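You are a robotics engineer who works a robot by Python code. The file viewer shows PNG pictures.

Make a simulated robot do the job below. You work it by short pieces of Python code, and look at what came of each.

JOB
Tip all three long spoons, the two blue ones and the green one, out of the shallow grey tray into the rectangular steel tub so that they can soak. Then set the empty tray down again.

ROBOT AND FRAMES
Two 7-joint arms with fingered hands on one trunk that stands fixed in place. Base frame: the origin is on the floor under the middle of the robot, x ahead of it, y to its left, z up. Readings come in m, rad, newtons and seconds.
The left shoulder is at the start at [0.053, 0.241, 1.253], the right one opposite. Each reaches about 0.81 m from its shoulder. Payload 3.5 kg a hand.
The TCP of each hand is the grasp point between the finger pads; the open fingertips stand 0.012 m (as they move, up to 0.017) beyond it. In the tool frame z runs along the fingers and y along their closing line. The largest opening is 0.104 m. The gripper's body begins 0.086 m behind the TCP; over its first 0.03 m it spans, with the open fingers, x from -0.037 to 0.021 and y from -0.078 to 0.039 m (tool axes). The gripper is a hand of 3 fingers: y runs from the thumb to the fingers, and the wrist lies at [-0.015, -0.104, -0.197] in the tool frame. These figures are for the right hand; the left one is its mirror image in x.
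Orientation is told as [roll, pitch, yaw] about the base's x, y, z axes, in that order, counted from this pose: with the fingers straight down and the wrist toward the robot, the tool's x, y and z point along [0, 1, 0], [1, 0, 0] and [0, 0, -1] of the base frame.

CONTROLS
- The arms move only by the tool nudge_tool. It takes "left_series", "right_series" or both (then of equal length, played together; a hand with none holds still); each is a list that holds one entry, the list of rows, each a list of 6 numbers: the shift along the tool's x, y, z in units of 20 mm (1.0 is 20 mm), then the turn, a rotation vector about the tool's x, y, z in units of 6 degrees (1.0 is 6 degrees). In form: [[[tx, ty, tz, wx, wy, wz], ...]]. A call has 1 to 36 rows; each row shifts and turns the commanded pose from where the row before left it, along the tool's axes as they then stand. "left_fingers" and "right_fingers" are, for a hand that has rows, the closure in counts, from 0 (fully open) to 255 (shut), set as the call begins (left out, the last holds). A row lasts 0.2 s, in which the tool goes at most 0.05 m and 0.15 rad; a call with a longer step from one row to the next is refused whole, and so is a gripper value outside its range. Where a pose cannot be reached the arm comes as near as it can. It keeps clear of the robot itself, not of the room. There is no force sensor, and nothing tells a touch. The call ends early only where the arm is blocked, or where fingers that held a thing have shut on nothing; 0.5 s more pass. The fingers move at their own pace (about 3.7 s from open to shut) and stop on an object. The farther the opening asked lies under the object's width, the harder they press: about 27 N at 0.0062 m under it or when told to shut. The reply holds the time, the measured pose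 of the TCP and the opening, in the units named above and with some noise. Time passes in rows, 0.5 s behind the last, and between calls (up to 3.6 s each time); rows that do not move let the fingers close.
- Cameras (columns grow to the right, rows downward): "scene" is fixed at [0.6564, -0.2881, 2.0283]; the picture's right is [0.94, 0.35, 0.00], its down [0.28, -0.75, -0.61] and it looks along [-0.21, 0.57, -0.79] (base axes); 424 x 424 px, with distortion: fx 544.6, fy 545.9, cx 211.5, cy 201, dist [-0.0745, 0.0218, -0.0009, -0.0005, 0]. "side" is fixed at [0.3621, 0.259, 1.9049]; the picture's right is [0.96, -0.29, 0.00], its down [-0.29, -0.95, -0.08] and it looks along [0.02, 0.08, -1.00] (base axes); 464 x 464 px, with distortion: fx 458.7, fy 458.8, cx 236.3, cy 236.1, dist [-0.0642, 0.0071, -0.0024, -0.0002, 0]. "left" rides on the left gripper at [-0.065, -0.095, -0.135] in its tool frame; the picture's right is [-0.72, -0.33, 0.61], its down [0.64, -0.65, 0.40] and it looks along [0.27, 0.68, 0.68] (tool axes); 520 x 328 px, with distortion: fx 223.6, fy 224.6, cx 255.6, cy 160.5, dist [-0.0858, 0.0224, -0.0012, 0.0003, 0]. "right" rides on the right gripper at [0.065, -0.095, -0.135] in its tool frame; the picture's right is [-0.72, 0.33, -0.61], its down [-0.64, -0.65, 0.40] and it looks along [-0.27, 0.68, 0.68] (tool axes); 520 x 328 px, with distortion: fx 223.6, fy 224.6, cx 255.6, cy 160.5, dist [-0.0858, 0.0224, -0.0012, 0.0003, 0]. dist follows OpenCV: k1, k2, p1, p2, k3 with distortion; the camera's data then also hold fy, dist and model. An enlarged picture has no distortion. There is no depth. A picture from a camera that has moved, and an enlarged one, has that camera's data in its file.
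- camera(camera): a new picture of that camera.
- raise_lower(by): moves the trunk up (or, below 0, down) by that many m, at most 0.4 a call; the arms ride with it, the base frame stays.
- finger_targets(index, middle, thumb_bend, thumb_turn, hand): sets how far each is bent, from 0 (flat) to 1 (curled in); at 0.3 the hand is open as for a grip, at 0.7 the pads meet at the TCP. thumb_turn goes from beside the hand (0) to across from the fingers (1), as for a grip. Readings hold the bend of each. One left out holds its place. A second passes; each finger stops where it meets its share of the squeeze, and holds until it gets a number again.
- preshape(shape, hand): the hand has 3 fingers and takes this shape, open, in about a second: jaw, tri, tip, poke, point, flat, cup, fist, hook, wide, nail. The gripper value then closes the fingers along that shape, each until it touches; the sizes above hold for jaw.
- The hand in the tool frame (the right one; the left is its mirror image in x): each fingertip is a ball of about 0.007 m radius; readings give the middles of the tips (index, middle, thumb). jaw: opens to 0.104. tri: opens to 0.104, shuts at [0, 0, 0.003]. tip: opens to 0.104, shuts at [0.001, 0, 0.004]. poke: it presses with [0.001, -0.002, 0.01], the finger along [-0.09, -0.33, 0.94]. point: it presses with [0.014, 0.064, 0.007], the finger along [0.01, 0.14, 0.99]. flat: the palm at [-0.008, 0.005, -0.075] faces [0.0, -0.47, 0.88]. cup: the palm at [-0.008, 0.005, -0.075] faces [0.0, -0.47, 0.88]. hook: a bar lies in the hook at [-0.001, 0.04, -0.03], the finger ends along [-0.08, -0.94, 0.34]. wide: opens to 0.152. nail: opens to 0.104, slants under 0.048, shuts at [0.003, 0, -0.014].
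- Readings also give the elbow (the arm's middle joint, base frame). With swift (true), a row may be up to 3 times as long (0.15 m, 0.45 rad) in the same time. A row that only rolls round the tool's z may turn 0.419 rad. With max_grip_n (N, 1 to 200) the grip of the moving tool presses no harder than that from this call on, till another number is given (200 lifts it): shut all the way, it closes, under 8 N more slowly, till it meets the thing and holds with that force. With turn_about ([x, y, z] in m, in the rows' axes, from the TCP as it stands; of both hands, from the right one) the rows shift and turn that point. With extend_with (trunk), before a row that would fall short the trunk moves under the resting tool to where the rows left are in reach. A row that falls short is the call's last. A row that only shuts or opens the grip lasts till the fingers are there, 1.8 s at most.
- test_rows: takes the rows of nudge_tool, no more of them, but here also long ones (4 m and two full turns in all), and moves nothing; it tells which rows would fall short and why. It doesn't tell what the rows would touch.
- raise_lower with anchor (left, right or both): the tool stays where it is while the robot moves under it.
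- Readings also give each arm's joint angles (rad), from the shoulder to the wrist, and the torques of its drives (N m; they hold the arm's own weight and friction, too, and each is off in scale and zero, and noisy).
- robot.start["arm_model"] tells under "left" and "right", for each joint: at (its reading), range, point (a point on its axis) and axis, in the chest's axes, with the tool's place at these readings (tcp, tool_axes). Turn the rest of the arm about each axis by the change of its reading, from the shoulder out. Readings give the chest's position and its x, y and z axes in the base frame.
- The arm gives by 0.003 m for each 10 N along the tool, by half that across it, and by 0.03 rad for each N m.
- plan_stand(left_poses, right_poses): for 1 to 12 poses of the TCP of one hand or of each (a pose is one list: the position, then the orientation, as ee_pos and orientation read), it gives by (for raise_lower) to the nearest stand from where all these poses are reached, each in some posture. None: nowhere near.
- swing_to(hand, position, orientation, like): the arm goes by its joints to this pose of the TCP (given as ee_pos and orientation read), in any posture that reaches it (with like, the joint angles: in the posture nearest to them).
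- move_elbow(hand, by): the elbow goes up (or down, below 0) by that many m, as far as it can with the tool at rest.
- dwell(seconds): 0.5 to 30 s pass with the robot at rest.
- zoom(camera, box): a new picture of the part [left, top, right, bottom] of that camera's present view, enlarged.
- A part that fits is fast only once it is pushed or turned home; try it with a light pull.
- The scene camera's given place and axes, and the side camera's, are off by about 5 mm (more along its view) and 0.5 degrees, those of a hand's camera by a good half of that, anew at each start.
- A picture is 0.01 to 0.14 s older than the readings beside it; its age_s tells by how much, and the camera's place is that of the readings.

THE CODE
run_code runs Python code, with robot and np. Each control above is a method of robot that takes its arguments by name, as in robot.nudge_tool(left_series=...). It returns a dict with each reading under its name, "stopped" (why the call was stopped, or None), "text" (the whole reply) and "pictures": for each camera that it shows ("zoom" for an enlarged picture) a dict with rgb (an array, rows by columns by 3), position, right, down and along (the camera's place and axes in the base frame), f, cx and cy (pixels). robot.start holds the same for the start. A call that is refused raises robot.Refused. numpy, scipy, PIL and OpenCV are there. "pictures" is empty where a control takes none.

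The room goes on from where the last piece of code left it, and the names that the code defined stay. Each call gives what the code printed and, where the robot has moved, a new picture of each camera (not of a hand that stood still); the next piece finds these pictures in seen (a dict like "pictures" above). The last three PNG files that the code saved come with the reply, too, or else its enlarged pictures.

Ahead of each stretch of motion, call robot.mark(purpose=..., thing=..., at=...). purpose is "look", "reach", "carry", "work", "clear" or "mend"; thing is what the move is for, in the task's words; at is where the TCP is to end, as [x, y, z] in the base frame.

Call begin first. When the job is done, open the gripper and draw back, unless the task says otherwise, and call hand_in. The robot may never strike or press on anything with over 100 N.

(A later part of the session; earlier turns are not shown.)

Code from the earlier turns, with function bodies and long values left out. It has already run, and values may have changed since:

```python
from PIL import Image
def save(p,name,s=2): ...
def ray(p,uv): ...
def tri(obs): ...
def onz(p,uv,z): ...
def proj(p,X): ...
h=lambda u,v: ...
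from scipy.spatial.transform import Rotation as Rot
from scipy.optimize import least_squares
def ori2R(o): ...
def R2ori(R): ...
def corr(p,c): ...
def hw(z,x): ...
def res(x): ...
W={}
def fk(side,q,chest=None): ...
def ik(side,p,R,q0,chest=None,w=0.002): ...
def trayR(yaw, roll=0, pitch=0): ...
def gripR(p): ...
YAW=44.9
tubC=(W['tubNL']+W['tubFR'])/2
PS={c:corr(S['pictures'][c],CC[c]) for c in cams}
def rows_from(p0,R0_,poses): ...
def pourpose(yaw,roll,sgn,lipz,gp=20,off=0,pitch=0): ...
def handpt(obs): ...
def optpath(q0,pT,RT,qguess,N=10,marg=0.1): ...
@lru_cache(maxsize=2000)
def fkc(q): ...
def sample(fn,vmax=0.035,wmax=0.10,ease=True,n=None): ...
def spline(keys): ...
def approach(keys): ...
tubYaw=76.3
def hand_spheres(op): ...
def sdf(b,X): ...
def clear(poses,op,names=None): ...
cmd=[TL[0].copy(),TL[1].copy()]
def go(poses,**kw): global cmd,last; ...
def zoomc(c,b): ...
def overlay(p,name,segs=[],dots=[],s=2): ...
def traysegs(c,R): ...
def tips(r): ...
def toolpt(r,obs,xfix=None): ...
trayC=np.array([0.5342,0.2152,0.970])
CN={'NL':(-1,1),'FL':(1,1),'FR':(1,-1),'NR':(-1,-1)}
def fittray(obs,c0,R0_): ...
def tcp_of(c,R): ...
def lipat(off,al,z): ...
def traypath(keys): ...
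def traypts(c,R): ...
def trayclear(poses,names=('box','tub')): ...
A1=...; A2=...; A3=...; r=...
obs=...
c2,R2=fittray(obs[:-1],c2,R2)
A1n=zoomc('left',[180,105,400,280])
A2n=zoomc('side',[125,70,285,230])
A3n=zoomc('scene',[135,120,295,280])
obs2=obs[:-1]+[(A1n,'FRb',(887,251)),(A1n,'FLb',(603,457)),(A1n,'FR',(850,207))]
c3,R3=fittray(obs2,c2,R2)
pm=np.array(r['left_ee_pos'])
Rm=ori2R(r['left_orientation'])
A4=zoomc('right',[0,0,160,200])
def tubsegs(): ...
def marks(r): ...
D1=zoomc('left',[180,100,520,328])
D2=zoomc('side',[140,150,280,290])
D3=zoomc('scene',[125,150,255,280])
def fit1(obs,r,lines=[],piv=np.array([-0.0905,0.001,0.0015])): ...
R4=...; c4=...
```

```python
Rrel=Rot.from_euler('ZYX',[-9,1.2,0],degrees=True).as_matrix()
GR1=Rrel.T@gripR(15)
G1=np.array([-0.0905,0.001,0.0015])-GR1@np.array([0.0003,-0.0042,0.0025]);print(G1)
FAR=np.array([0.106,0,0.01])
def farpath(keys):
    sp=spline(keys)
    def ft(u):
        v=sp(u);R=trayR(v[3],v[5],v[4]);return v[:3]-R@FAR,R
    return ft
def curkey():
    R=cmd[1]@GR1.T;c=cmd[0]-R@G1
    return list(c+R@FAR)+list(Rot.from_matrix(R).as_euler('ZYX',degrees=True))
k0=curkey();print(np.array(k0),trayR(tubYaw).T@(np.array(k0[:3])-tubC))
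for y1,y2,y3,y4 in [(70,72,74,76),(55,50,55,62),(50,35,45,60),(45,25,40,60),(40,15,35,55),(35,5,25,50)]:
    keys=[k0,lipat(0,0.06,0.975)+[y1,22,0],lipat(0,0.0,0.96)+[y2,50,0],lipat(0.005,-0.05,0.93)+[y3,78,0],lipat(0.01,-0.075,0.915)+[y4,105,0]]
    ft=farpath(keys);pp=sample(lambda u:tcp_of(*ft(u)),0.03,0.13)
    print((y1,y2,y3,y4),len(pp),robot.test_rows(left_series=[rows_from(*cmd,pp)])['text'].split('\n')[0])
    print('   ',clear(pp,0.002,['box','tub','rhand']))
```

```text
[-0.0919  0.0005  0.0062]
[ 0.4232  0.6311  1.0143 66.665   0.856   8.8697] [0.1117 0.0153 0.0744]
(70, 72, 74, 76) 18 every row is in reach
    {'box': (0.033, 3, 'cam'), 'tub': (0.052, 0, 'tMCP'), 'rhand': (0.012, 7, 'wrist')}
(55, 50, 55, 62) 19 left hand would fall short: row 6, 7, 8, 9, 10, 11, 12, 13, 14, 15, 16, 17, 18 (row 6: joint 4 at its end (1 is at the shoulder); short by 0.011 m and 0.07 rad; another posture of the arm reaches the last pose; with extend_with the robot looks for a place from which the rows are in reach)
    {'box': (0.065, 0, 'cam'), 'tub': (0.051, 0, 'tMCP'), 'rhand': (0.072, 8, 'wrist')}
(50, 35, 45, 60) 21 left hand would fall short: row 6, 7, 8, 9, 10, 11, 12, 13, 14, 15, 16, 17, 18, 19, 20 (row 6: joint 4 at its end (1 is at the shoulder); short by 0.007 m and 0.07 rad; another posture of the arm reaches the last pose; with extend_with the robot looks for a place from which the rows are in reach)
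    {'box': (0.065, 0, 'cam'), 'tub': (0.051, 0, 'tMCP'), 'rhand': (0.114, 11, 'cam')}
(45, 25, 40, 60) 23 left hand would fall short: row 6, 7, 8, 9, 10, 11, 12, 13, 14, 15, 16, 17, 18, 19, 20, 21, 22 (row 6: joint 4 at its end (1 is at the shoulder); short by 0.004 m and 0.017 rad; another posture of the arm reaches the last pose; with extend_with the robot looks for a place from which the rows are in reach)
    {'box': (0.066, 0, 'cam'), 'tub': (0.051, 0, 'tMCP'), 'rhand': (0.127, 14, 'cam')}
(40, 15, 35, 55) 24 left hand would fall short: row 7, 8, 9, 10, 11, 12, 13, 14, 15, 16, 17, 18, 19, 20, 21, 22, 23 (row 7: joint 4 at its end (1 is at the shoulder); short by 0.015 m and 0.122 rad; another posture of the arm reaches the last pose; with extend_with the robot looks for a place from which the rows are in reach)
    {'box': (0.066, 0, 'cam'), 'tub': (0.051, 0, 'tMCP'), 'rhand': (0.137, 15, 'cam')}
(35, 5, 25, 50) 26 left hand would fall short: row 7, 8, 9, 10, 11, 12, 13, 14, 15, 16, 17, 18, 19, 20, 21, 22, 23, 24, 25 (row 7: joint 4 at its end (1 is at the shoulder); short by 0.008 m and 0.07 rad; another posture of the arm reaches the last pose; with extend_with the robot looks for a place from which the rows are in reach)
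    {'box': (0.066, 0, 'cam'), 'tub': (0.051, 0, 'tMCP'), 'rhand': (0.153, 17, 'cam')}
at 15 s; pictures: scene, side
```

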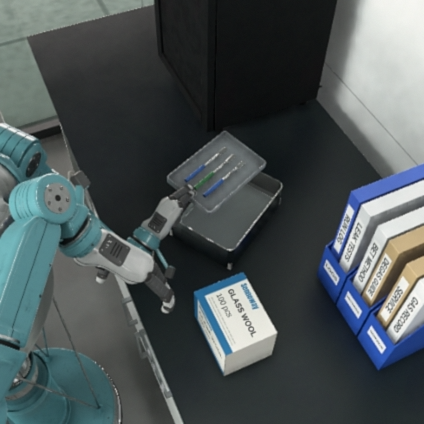

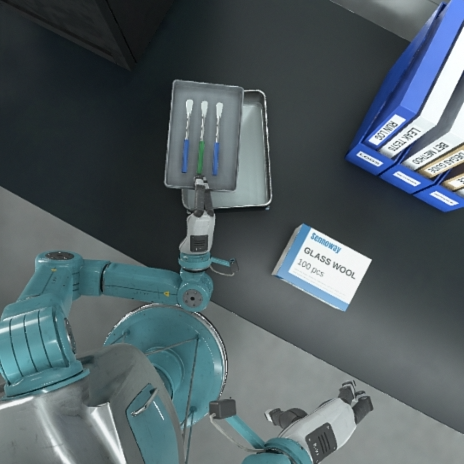

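```python
def tubwall_clear(c,R):
    X=(traypts(c,R)-tubC)@trayR(tubYaw)
    dx=0.124-np.abs(X[:,0]);dy=0.092-np.abs(X[:,1]);d=np.minimum(dx,dy)
    return float(np.where(X[:,2]>0,np.hypot(d,X[:,2]),np.minimum(d,X[:,2]+0.08)).min())
def back_keys(k): return [k,lipat(0,-0.04,0.945)+[74,72,0],lipat(0,0.04,0.98)+[72,42,0],lipat(-0.03,0.06,1.02)+[66,12,0],[0.53,0.45,1.035,54,0,0],list(trayC+trayR(YAW)@FAR+[0,0,0.04])+[YAW-3,0,0],list(trayC+trayR(YAW)@FAR)+[YAW-3,0,0]]
for ys in [(68,68,68,68),(70,72,74,76),(72,76,76,76),(74,80,80,80)]:
    y1,y2,y3,y4=ys
    keys=[k0,lipat(0.005,0.095,0.978)+[y1,22,0],lipat(0,0.035,0.955)+[y2,50,0],lipat(0,-0.045,0.92)+[y3,76,0],lipat(0,-0.072,0.905)+[y4,90,0],lipat(0,-0.08,0.905)+[y4,112,0]]
    ft=farpath(keys);pp=sample(lambda u:tcp_of(*ft(u)),0.03,0.13)
    fb=farpath(back_keys(keys[-1]));bb=sample(lambda u:tcp_of(*fb(u)),0.03,0.13,ease=False,n=36-len(pp))
    print(ys,len(pp),robot.test_rows(left_series=[rows_from(*cmd,pp+bb)])['text'].split('\n')[0])
    print('   ',clear(pp+bb,0.002,['box','tub','rhand']))
    print('   ',[round(tubwall_clear(p-R@GR1.T@G1,R@GR1.T),3) for p,R in pp])
    if y1==70:
        q=np.array(r['left_joint angles'])
        for p,R in pp:
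            q,e_=ik('left',p,R,q);J=fk('left',q)[2];print('     ',p.round(3),q.round(2),round(e_,4),J[3].round(2),J[5].round(2))
```

```text
(68, 68, 68, 68) 20 every row is in reach
    {'box': (0.013, 35, 'tip'), 'tub': (0.052, 0, 'tMCP'), 'rhand': (0.031, 25, 'wrist')}
    [0.058, 0.056, 0.053, 0.045, 0.035, 0.03, 0.027, 0.025, 0.023, 0.022, 0.021, 0.02, 0.02, 0.02, 0.021, 0.02, 0.019, 0.019, 0.019, 0.019]
(70, 72, 74, 76) 20 every row is in reach
    {'box': (0.013, 35, 'tip'), 'tub': (0.052, 0, 'tMCP'), 'rhand': (0.031, 25, 'wrist')}
    [0.058, 0.056, 0.053, 0.045, 0.035, 0.03, 0.027, 0.025, 0.023, 0.022, 0.021, 0.021, 0.021, 0.021, 0.021, 0.021, 0.021, 0.021, 0.021, 0.021]
      [0.345 0.449 1.015] [-0.16  0.42 -0.3   2.01 -1.67 -1.66  1.31] 0.0 [0.01 0.35 0.98] [0.27 0.24 0.96]
      [0.347 0.448 1.018] [-0.14  0.4  -0.29  2.04 -1.64 -1.66  1.28] 0.0 [0.02 0.35 0.97] [0.27 0.24 0.98]
      [0.352 0.445 1.023] [-0.11  0.37 -0.28  2.08 -1.59 -1.66  1.23] 0.0 [0.02 0.34 0.97] [0.28 0.23 1.  ]
      [0.358 0.442 1.032] [-0.05  0.32 -0.26  2.14 -1.51 -1.67  1.15] 0.0 [0.04 0.33 0.96] [0.29 0.23 1.03]
      [0.364 0.439 1.044] [ 0.02  0.27 -0.23  2.21 -1.43 -1.7   1.01] 0.0 [0.06 0.32 0.96] [0.31 0.22 1.07]
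      [0.369 0.438 1.059] [ 0.12  0.23 -0.19  2.27 -1.33 -1.75  0.84] 0.0 [0.09 0.3  0.96] [0.31 0.23 1.11]
      [0.372 0.435 1.075] [ 0.23  0.19 -0.14  2.31 -1.26 -1.82  0.67] 0.0 [0.12 0.29 0.96] [0.32 0.23 1.15]
      [0.375 0.432 1.09 ] [ 0.36  0.16 -0.09  2.33 -1.2  -1.91  0.51] 0.0 [0.16 0.28 0.97] [0.33 0.24 1.19]
      [0.378 0.43  1.102] [ 0.49  0.13 -0.04  2.31 -1.16 -2.    0.37] 0.0 [0.2  0.28 0.99] [0.34 0.25 1.23]
      [0.381 0.428 1.109] [ 0.6   0.03  0.07  2.28 -1.18 -2.01  0.23] 0.0 [0.23 0.25 1.  ] [0.35 0.26 1.26]
      [0.383 0.425 1.113] [ 0.71 -0.07  0.18  2.23 -1.22 -2.01  0.11] 0.0 [0.25 0.23 1.03] [0.36 0.28 1.28]
      [0.384 0.423 1.112] [ 0.82 -0.14  0.3   2.18 -1.26 -2.01  0.02] 0.0 [0.27 0.21 1.05] [0.37 0.3  1.3 ]
      [0.387 0.426 1.111] [ 0.93 -0.18  0.43  2.11 -1.29 -2.01 -0.05] 0.0 [0.29 0.2  1.07] [0.38 0.32 1.31]
      [0.39  0.433 1.105] [ 1.02 -0.19  0.56  2.02 -1.31 -2.01 -0.08] 0.0 [0.31 0.2  1.09] [0.39 0.35 1.31]
      [0.394 0.448 1.103] [ 1.13 -0.16  0.69  1.9  -1.32 -2.01 -0.12] 0.0 [0.33 0.21 1.12] [0.4  0.39 1.32]
      [0.399 0.467 1.102] [ 1.24 -0.09  0.83  1.76 -1.33 -2.01 -0.15] 0.0 [0.34 0.23 1.15] [0.41 0.44 1.32]
      [0.403 0.486 1.098] [ 1.33 -0.02  0.93  1.6  -1.34 -2.01 -0.15] 0.0 [0.34 0.26 1.17] [0.42 0.48 1.32]
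      [0.407 0.499 1.094] [ 1.38  0.05  1.    1.48 -1.34 -2.01 -0.14] 0.0 [0.35 0.28 1.18] [0.43 0.51 1.32]
      [0.409 0.507 1.091] [ 1.41  0.09  1.04  1.4  -1.35 -2.01 -0.13] 0.0 [0.35 0.29 1.19] [0.43 0.53 1.31]
      [0.409 0.51  1.09 ] [ 1.42  0.1   1.05  1.37 -1.35 -2.01 -0.12] 0.0 [0.35 0.3  1.2 ] [0.44 0.53 1.31]
(72, 76, 76, 76) 20 every row is in reach
    {'box': (0.013, 35, 'tip'), 'tub': (0.052, 0, 'tMCP'), 'rhand': (0.031, 25, 'wrist')}
    [0.058, 0.056, 0.052, 0.046, 0.035, 0.03, 0.027, 0.025, 0.023, 0.021, 0.021, 0.021, 0.021, 0.021, 0.021, 0.021, 0.021, 0.021, 0.021, 0.021]
(74, 80, 80, 80) 20 every row is in reach
    {'box': (0.013, 35, 'tip'), 'tub': (0.052, 0, 'tMCP'), 'rhand': (0.031, 25, 'wrist')}
    [0.058, 0.055, 0.052, 0.046, 0.036, 0.03, 0.027, 0.026, 0.024, 0.021, 0.02, 0.02, 0.021, 0.021, 0.021, 0.021, 0.02, 0.02, 0.02, 0.02]
at 15 s; pictures: scene, side
```

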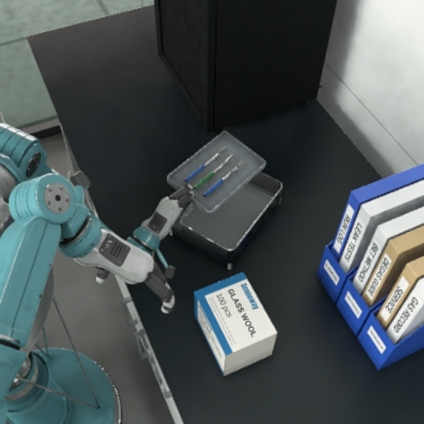

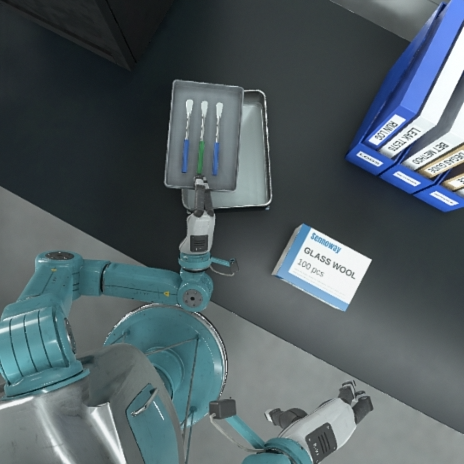

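```python
ks=[(0.010,0.111,1.005,68,4,4),(0.006,0.110,0.994,69.5,9,0.5),(0.004,0.105,0.985,70.5,15.5,0),(0.003,0.097,0.979,71.5,22.5,0),(0.002,0.087,0.974,72.5,29.5,0),(0.001,0.074,0.970,73.5,36.5,0),(0,0.060,0.966,74,43,0),(0,0.046,0.963,74.5,48.5,0),(0,0.035,0.961,75,52.5,0),(0,0.028,0.96,75,55,0)]
def kpose(k):
    R=trayR(k[3],k[5],k[4]);return np.array(lipat(*k[:3]))-R@FAR,R
pp=[tcp_of(*kpose(k)) for k in ks]
print(np.array([p for p,R in pp]),clear(pp,0.002,['box','tub','rhand']))
t=robot.test_rows(left_series=[rows_from(*cmd,pp)])['text'];print(t)
def look(c,R,b2=[140,70,310,240],b3=[140,110,310,280]):
    global A1,A2,A3
    A1=zoomc('left',[180,105,400,280]);A2=zoomc('side',b2);A3=zoomc('scene',b3)
    print([p['age_s'] for p in(A1,A2,A3)])
    for p,n in[(A1,'a.png'),(A2,'b.png'),(A3,'c.png')]: overlay(p,n,traysegs(c,R),tips(last))
if t.startswith('every'):
    robot.mark(purpose='work',thing='tip the three spoons out of the grey tray into the steel tub',at=[0.405,0.49,1.10])
    r=go(pp)
    look(*kpose(ks[-1]))
```

```text
[[0.3534 0.4463 1.015 ]
 [0.3627 0.4439 1.0212]
 [0.3681 0.4415 1.0342]
 [0.3727 0.4394 1.0512]
 [0.3774 0.4381 1.0681]
 [0.3819 0.4366 1.0846]
 [0.3847 0.4358 1.0981]
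 [0.3862 0.4347 1.1087]
 [0.3875 0.4339 1.1156]
 [0.3876 0.4337 1.1199]] {'box': (0.028, 1, 'cam'), 'tub': (0.055, 0, 'tMCP'), 'rhand': (0.048, 6, 'wrist')}
every row is in reach
left fingertips at the last pose, as now bent (base frame): [[0.391, 0.437, 1.118], [0.38, 0.44, 1.119], [0.385, 0.424, 1.114]]
t: 17.2
left_ee_pos: [0.3864, 0.4336, 1.1201]
left_orientation: [0.136, -0.372, 1.351]
left_opening: 0.0008
left_shape: jaw
left_bend: [0.7, 0.71, 0.68, 1.0]
left_fingertips: [[-0.0064, 0.006, 0.0038], [0.0117, 0.005, 0.0027], [-0.0007, -0.0077, 0.0021]]
left_joint angles: [0.663, -0.005, 0.099, 2.22, -1.239, -1.97, 0.218]
left_joint torques: [10.96, 1.05, -0.47, 2.43, -0.5, 1.48, 0.16]
left_elbow: [0.2397, 0.2449, 1.0156]
right_ee_pos: [0.4063, 0.0557, 1.2638]
right_orientation: [0.002, 0.0, 0.0]
right_opening: 0.1037
right_shape: jaw
right_bend: [0.3, 0.3, 0.3, 0.97]
right_fingertips: [[0.0044, 0.0583, 0.0036], [-0.0113, 0.0586, 0.0044], [0.0001, -0.0592, 0.0014]]
right_joint angles: [2.11, 0.054, -1.311, 1.688, -1.745, 1.836, -1.559]
right_joint torques: [8.78, 3.35, 3.59, -2.13, -0.71, -0.11, 0.1]
right_elbow: [0.3245, -0.2243, 1.3891]
left joints allow a turn about the tool's z of: [2.967, -2.793]
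trunk travel left (down, up): [-0.349, 0.405]
chest position: [0.0344, -0.0006, 1.2554]
chest axes: [[0.9958, 0.0, -0.0916], [0.0, 1.0, -0.0001], [0.0916, 0.0001, 0.9958]]
stopped None err [-0.0012 -0.0001  0.0002] [-0.0426  0.0115 -0.0843]
[0.027, 0.097, 0.078]
at 17 s; pictures: scene, left, side, a.png, b.png, c.png
```

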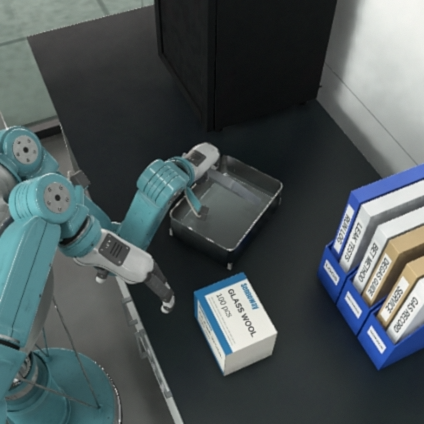

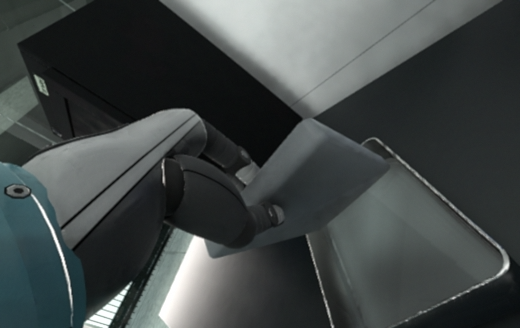

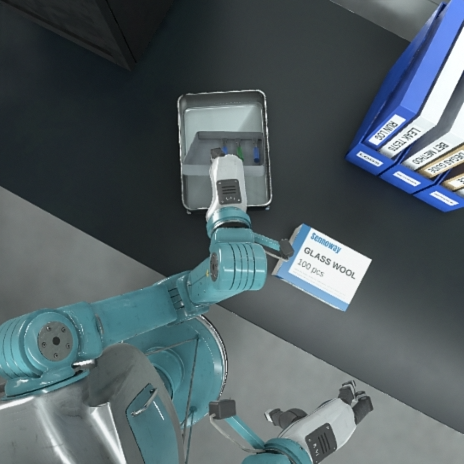

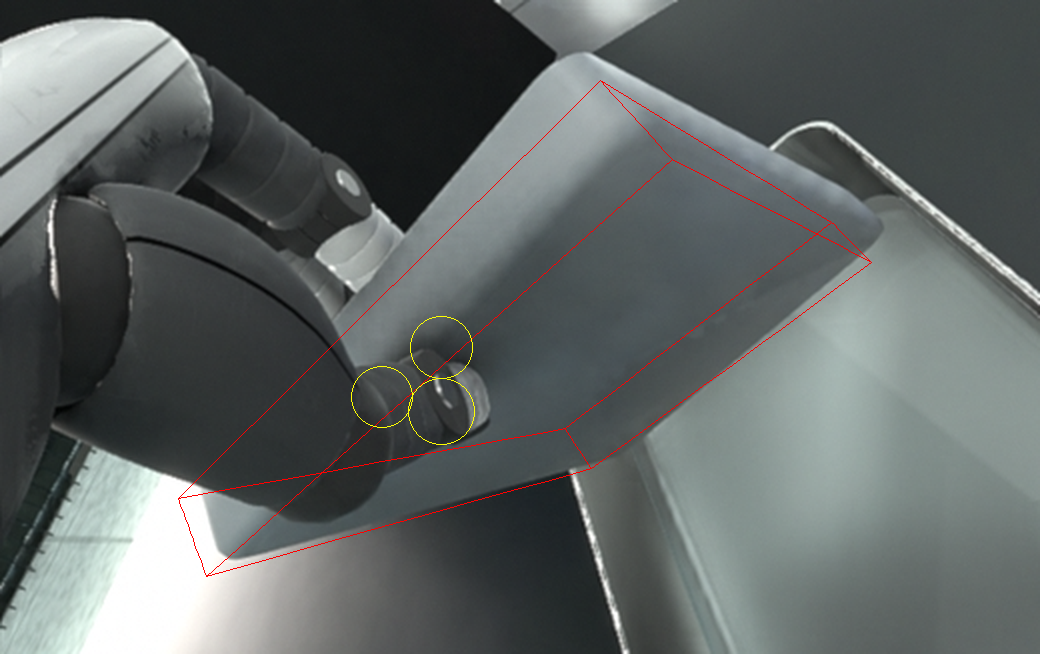

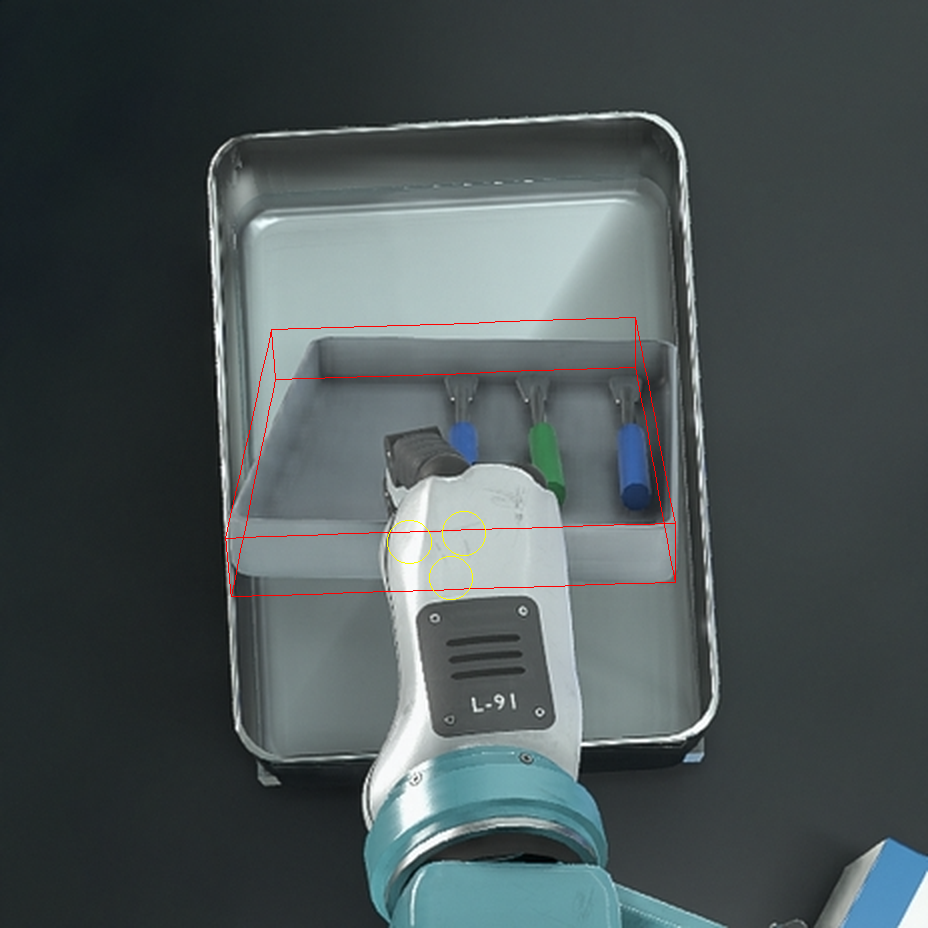

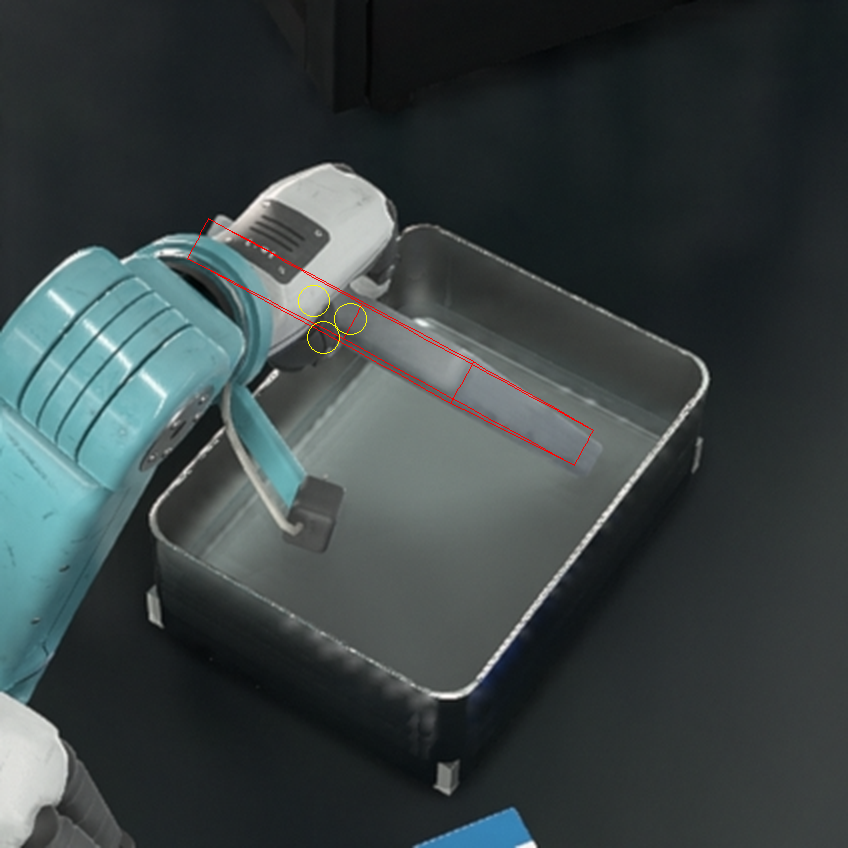

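```python
o2=[(A2,'FL',(312,337)),(A2,'FR',(678,342)),(A2,'NL',(228,516)),(A2,'NLb',(232,575)),(A2,'NR',(675,525)),(A3,'FR',(604,441)),(A3,'NL',(218,213))]
o1=[(A1,'FRb',(888,232)),(A1,'FLb',(622,463))]
l1=[(A1,'NL','NR',(500,122)),(A1,'NL','NR',(400,238)),(A1,'NR','FR',(700,108)),(A1,'NR','FR',(800,162)),(A1,'NLb','FLb',(280,549)),(A1,'NLb','FLb',(500,492)),(A1,'FLb','FRb',(750,352))]
fit1(o2,r);fit1(o1,r,l1);c5,R5=fit1(o1+o2,r,l1)
G1=R5.T@(cmd[0]-c5);GR1=R5.T@cmd[1];print(G1)
k0=curkey();print(np.array(k0),trayR(tubYaw).T@(np.array(k0[:3])-tubC))
Rt_=trayR(tubYaw);print('in tub frame Z,Y,Z',Rot.from_matrix(Rt_.T@R5).as_euler('ZYZ',degrees=True))
for k in CN: print(k,Rt_.T@(c5+R5@np.array([CN[k][0]*.106,CN[k][1]*.0707,0])-tubC))
for uv in [(461,376),(532,376),(623,376),(636,497),(551,497)]:
    o,d=ray(A2,h(*uv));o=R5.T@(o-c5);d=R5.T@d;print(o+d*(0.007-o[2])/d[2])
overlay(A1,'a.png',traysegs(c5,R5),tips(r));overlay(A2,'b.png',traysegs(c5,R5),tips(r))
```

```text
rel yaw,pitch,roll [-12.9604   3.4834   1.0219] shift [ 0.0014  0.0025 -0.0002] res 4.148525581632309
rel yaw,pitch,roll [-11.7456   2.5024  -3.5378] shift [ 0.0005  0.0055 -0.0014] res 3.6980136941514976
rel yaw,pitch,roll [-12.7972   2.8502  -1.0848] shift [ 0.0036  0.0038 -0.0007] res 5.946254472863529
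[-0.0886  0.0022  0.0026]
[ 0.4313  0.5387  0.9618 68.0312 56.5101 -6.6457] [ 0.0238 -0.0145  0.022 ]
in tub frame Z,Y,Z [-0.3158 56.7644 -4.3786]
NL [-0.097   0.0728  0.1888]
FL [0.0187 0.056  0.012 ]
FR [ 0.012 -0.085  0.021]
NR [-0.1037 -0.0681  0.1978]
[0.0905 0.0114 0.007 ]
[ 0.088  -0.0161  0.007 ]
[ 0.0848 -0.051   0.007 ]
[-0.0511 -0.0571  0.007 ]
[-0.049  -0.0287  0.007 ]
at 17 s; pictures: a.png, b.png
```

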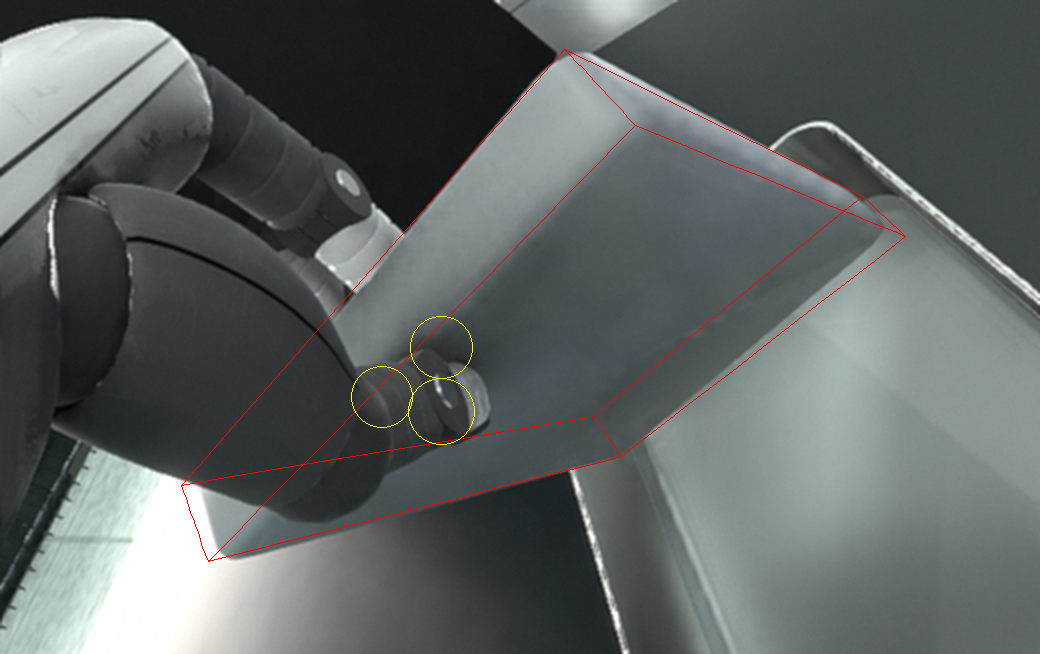

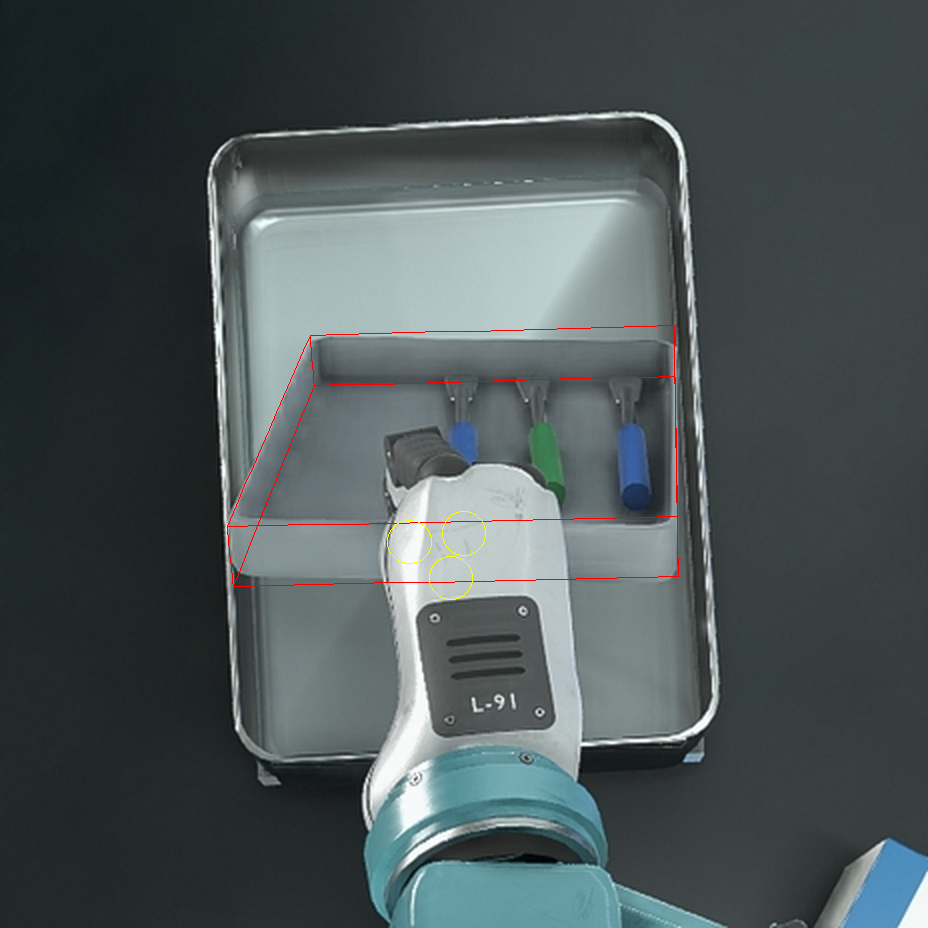

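```python
def zpath(keys):
    sp=spline(keys)
    def ft(u):
        v=sp(u);R=Rt_@Rot.from_euler('ZYZ',v[3:],degrees=True).as_matrix();return np.array(lipat(*v[:3]))-R@FAR,R
    return ft
def curz():
    R=cmd[1]@GR1.T;c=cmd[0]-R@G1;L=c+R@FAR;d=Rt_.T@(L-tubC)
    return [d[1],d[0],L[2]]+list(Rot.from_matrix(Rt_.T@R).as_euler('ZYZ',degrees=True))
keys=[curz(),(0.0,-0.02,0.946,1,66,-3),(0.003,-0.064,0.917,2,77,-2),(0.003,-0.078,0.905,2,89,-2),(0.003,-0.082,0.905,2,107,-2)]
ft=zpath(keys);pp=sample(lambda u:tcp_of(*ft(u)),0.02,0.08)
print(len(pp),clear(pp,0.002,['box','tub','rhand']),[round(tubwall_clear(p-R@GR1.T@G1,R@GR1.T),3) for p,R in pp])
t=robot.test_rows(left_series=[rows_from(*cmd,pp)])['text'];print(t)
if t.startswith('every'):
    r=go(pp)
    look(*ft(1.0))
```

```text
14 {'box': (0.202, 5, 'thumb'), 'tub': (0.129, 13, 'tip'), 'rhand': (0.062, 0, 'wrist')} [0.022, 0.021, 0.022, 0.02, 0.018, 0.018, 0.017, 0.017, 0.017, 0.017, 0.017, 0.017, 0.016, 0.016]
every row is in reach
left fingertips at the last pose, as now bent (base frame): [[0.395, 0.492, 1.085], [0.379, 0.496, 1.09], [0.389, 0.482, 1.095]]
t: 20.5
left_ee_pos: [0.3892, 0.4904, 1.0912]
left_orientation: [0.204, 0.503, 1.403]
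left_opening: 0.0014
left_shape: jaw
left_bend: [0.71, 0.71, 0.68, 1.0]
left_fingertips: [[-0.006, 0.0048, 0.0036], [0.0075, 0.0043, 0.0031], [-0.0044, -0.0099, 0.0025]]
left_joint angles: [1.34, -0.021, 0.972, 1.613, -1.393, -1.986, -0.18]
left_joint torques: [14.45, 0.6, -4.73, 1.71, -0.12, 0.26, 0.02]
left_elbow: [0.3467, 0.2599, 1.1722]
right_ee_pos: [0.4064, 0.0557, 1.2635]
right_orientation: [0.002, 0.0, 0.0]
right_opening: 0.1037
right_shape: jaw
right_bend: [0.3, 0.3, 0.3, 0.97]
right_fingertips: [[0.0044, 0.0583, 0.0036], [-0.0113, 0.0586, 0.0044], [0.0001, -0.0592, 0.0014]]
right_joint angles: [2.11, 0.054, -1.311, 1.686, -1.744, 1.836, -1.56]
right_joint torques: [9.5, 2.21, 3.93, -2.74, -0.58, 0.01, 0.05]
right_elbow: [0.3234, -0.2278, 1.391]
left joints allow a turn about the tool's z of: [2.443, -1.222]
trunk travel left (down, up): [-0.349, 0.405]
chest position: [0.0334, 0.0004, 1.2547]
chest axes: [[0.9958, 0.0, -0.0921], [0.0, 1.0, -0.0001], [0.0921, 0.0001, 0.9958]]
stopped None err [-0.0013 -0.0002 -0.0018] [-0.0356 -0.0116 -0.0632]
[0.024, 0.124, 0.079]
at 21 s; pictures: scene, left, side, a.png, b.png, c.png
```

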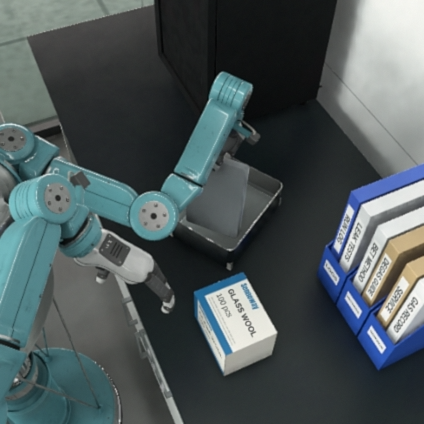

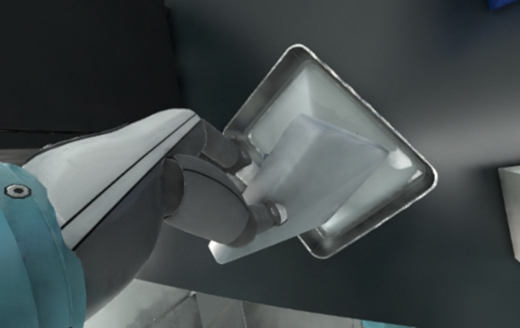

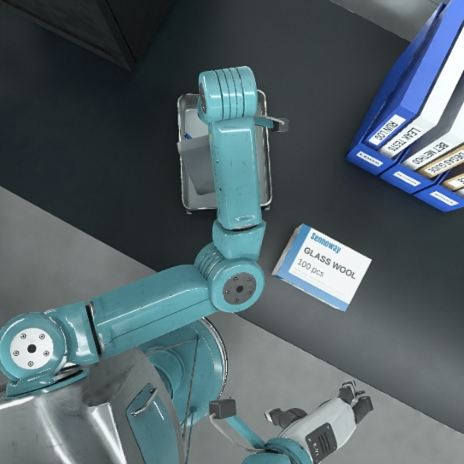

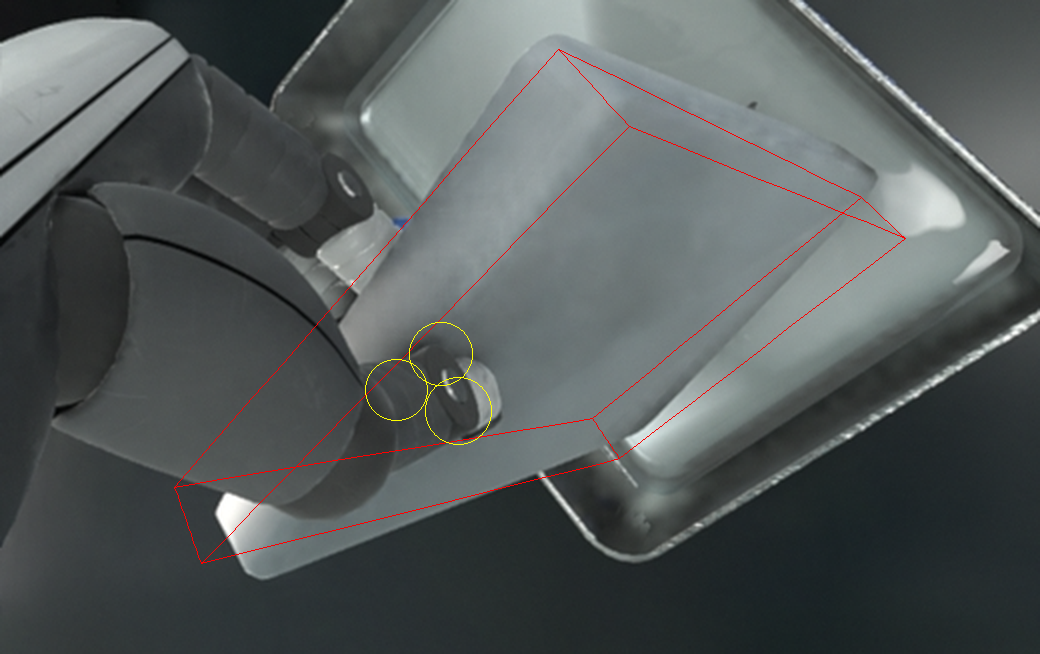

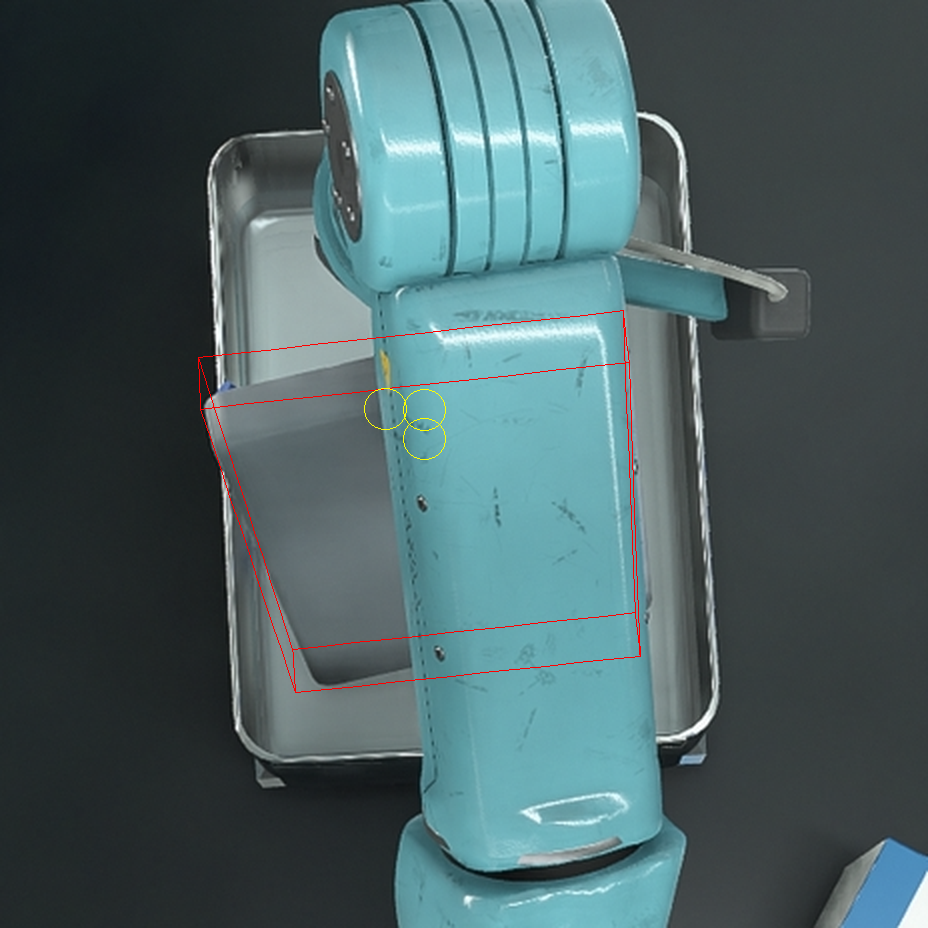

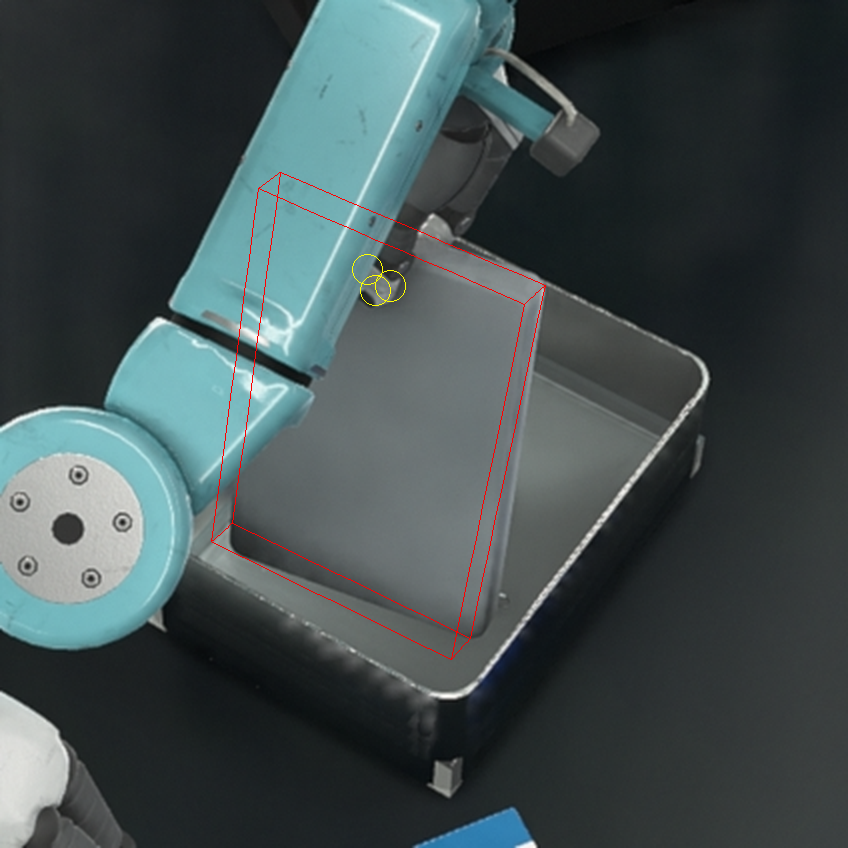

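```python
o2=[(A2,'NLb',(200,415)),(A2,'FLb',(315,688)),(A3,'FLb',(228,553)),(A3,'FRb',(480,640)),(A3,'NR',(547,276))]
o1=[(A1,'FRb',(882,178)),(A1,'FLb',(635,437))]
l1=[(A1,'NL','NR',(490,108)),(A1,'NL','NR',(400,236)),(A1,'NR','FR',(650,68)),(A1,'NR','FR',(800,128)),(A1,'NLb','FLb',(300,566)),(A1,'NLb','FLb',(500,489)),(A1,'FLb','FRb',(760,304))]
c6,R6=fit1(o1+o2,r,l1)
G1=R6.T@(cmd[0]-c6);GR1=R6.T@cmd[1];print(G1,np.array(curz()))
for k in CN: print(k,Rt_.T@(c6+R6@np.array([CN[k][0]*.106,CN[k][1]*.0707,0])-tubC))
X,e_=tri([(A1,h(400,222)),(A2,h(227,386))]);print('blue',Rt_.T@(X-tubC),e_)
X,e_=tri([(A1,h(752,104)),(A3,h(503,598))]);print('blade',Rt_.T@(X-tubC),e_)
B1=zoomc('left',[230,90,400,250]);B2=zoomc('side',[170,115,275,215]);B3=zoomc('scene',[215,190,275,250])
save(B1,'a.png');save(B2,'b.png');save(B3,'c.png')
```

```text
rel yaw,pitch,roll [-14.4718  -1.0027  -6.3533] shift [ 0.0041  0.0045 -0.0007] res 7.723829035099243
[-0.0907  0.005   0.0042] [ -0.0047  -0.0705   0.9008   7.5753 103.4477  -2.4123]
NL [-0.0425  0.0793  0.1663]
FL [-0.0901  0.064  -0.0397]
FR [-0.0701 -0.0759 -0.0339]
NR [-0.0225 -0.0605  0.1721]
blue [ 0.0509  0.0987 -0.0653] [0.007, 0.007]
blade [-0.0165 -0.0593 -0.0705] [0.0033, 0.0033]
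at 21 s; pictures: a.png, b.png, c.png
```

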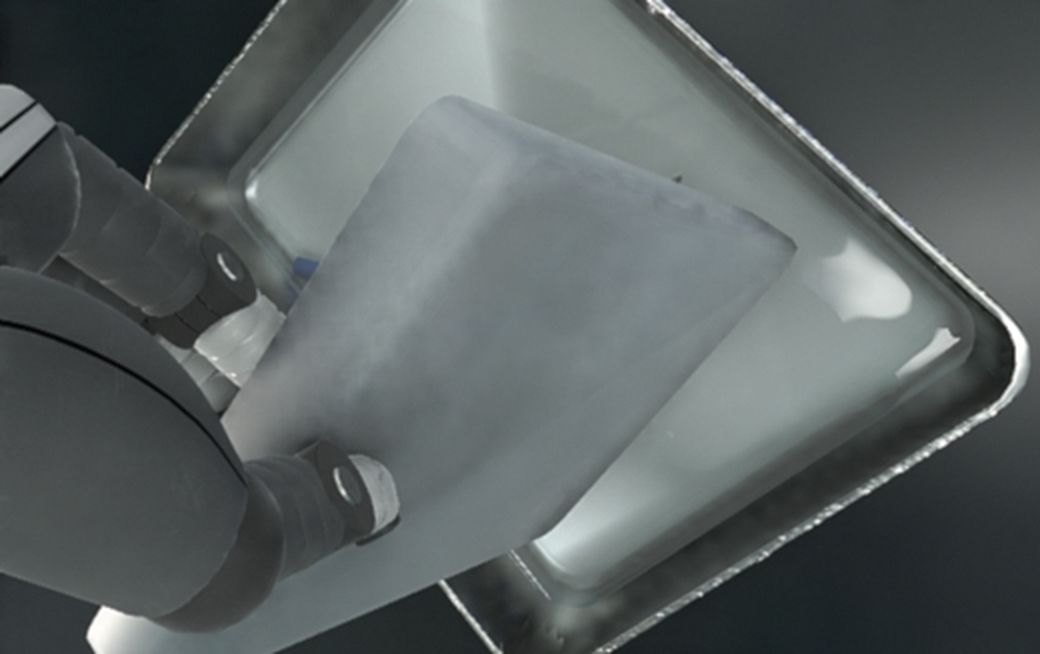

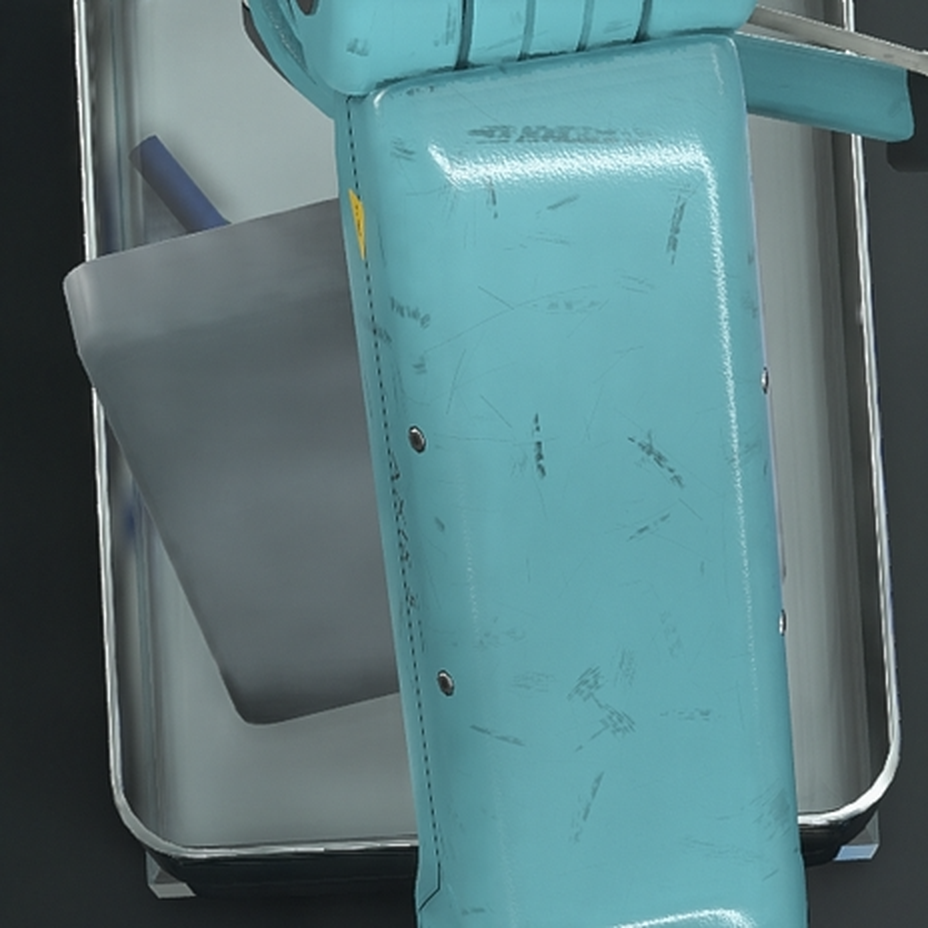

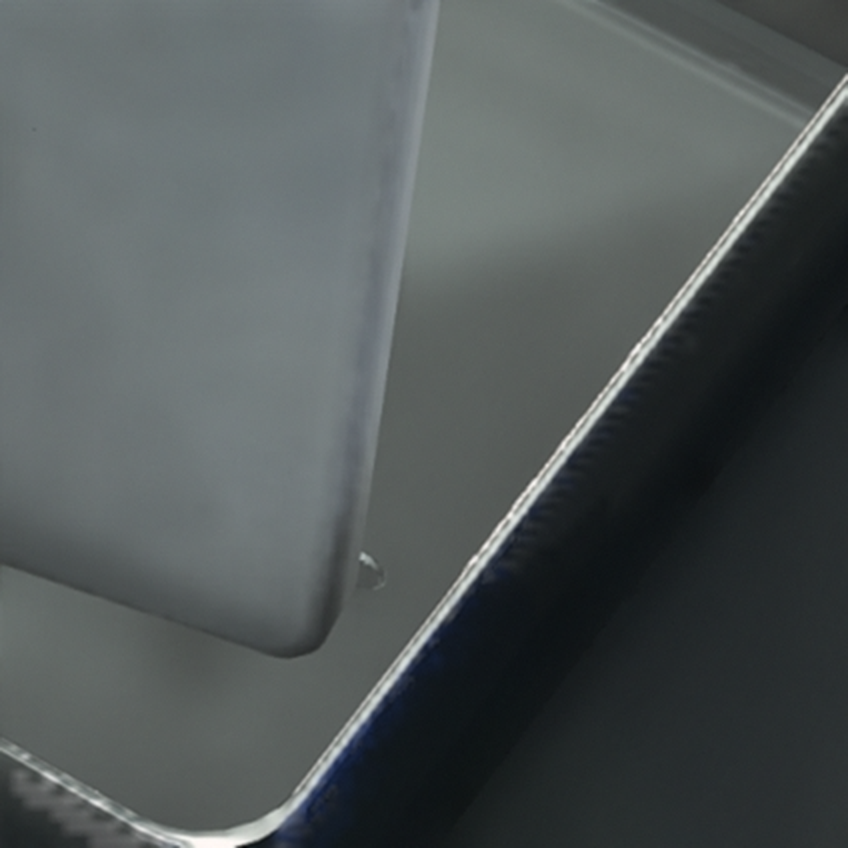

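```python
from PIL import ImageEnhance
B1=zoomc('left',[215,40,440,262]);B2=zoomc('side',[172,115,232,205]);B3=zoomc('scene',[170,150,290,260])
for p,n in[(B1,'a.png'),(B2,'b.png'),(B3,'c.png')]:
    im=Image.fromarray(p['rgb']);im=ImageEnhance.Color(im).enhance(3);im.resize((im.width*2,im.height*2),Image.LANCZOS).save(n)
for th in (115,122,130):
    keys=[curz(),(0.0,-0.078,0.915,4,th,-2)]
    ft=zpath(keys);pp=sample(lambda u:tcp_of(*ft(u)),0.03,0.1)
    print(th,len(pp),pp[-1][0],robot.test_rows(left_series=[rows_from(*cmd,pp)])['text'].split('\n')[0],pp[-1][0]+pp[-1][1]@np.array([0.015,-0.104,-0.197]))
print('cabinet',onz(PS['scene'],(210,131),0.851),onz(PS['scene'],(317,99),0.851))
```

```text
115 3 [0.3946 0.5218 1.0954] every row is in reach [0.4289 0.5626 1.3123]
122 5 [0.3982 0.5429 1.0846] every row is in reach [0.4369 0.6094 1.2942]
130 6 [0.402  0.5653 1.0692] every row is in reach [0.4455 0.6598 1.2667]
cabinet [0.2568 0.8117 0.851 ] [0.5281 1.0694 0.851 ]
at 21 s; pictures: scene, side, a.png, b.png, c.png
```

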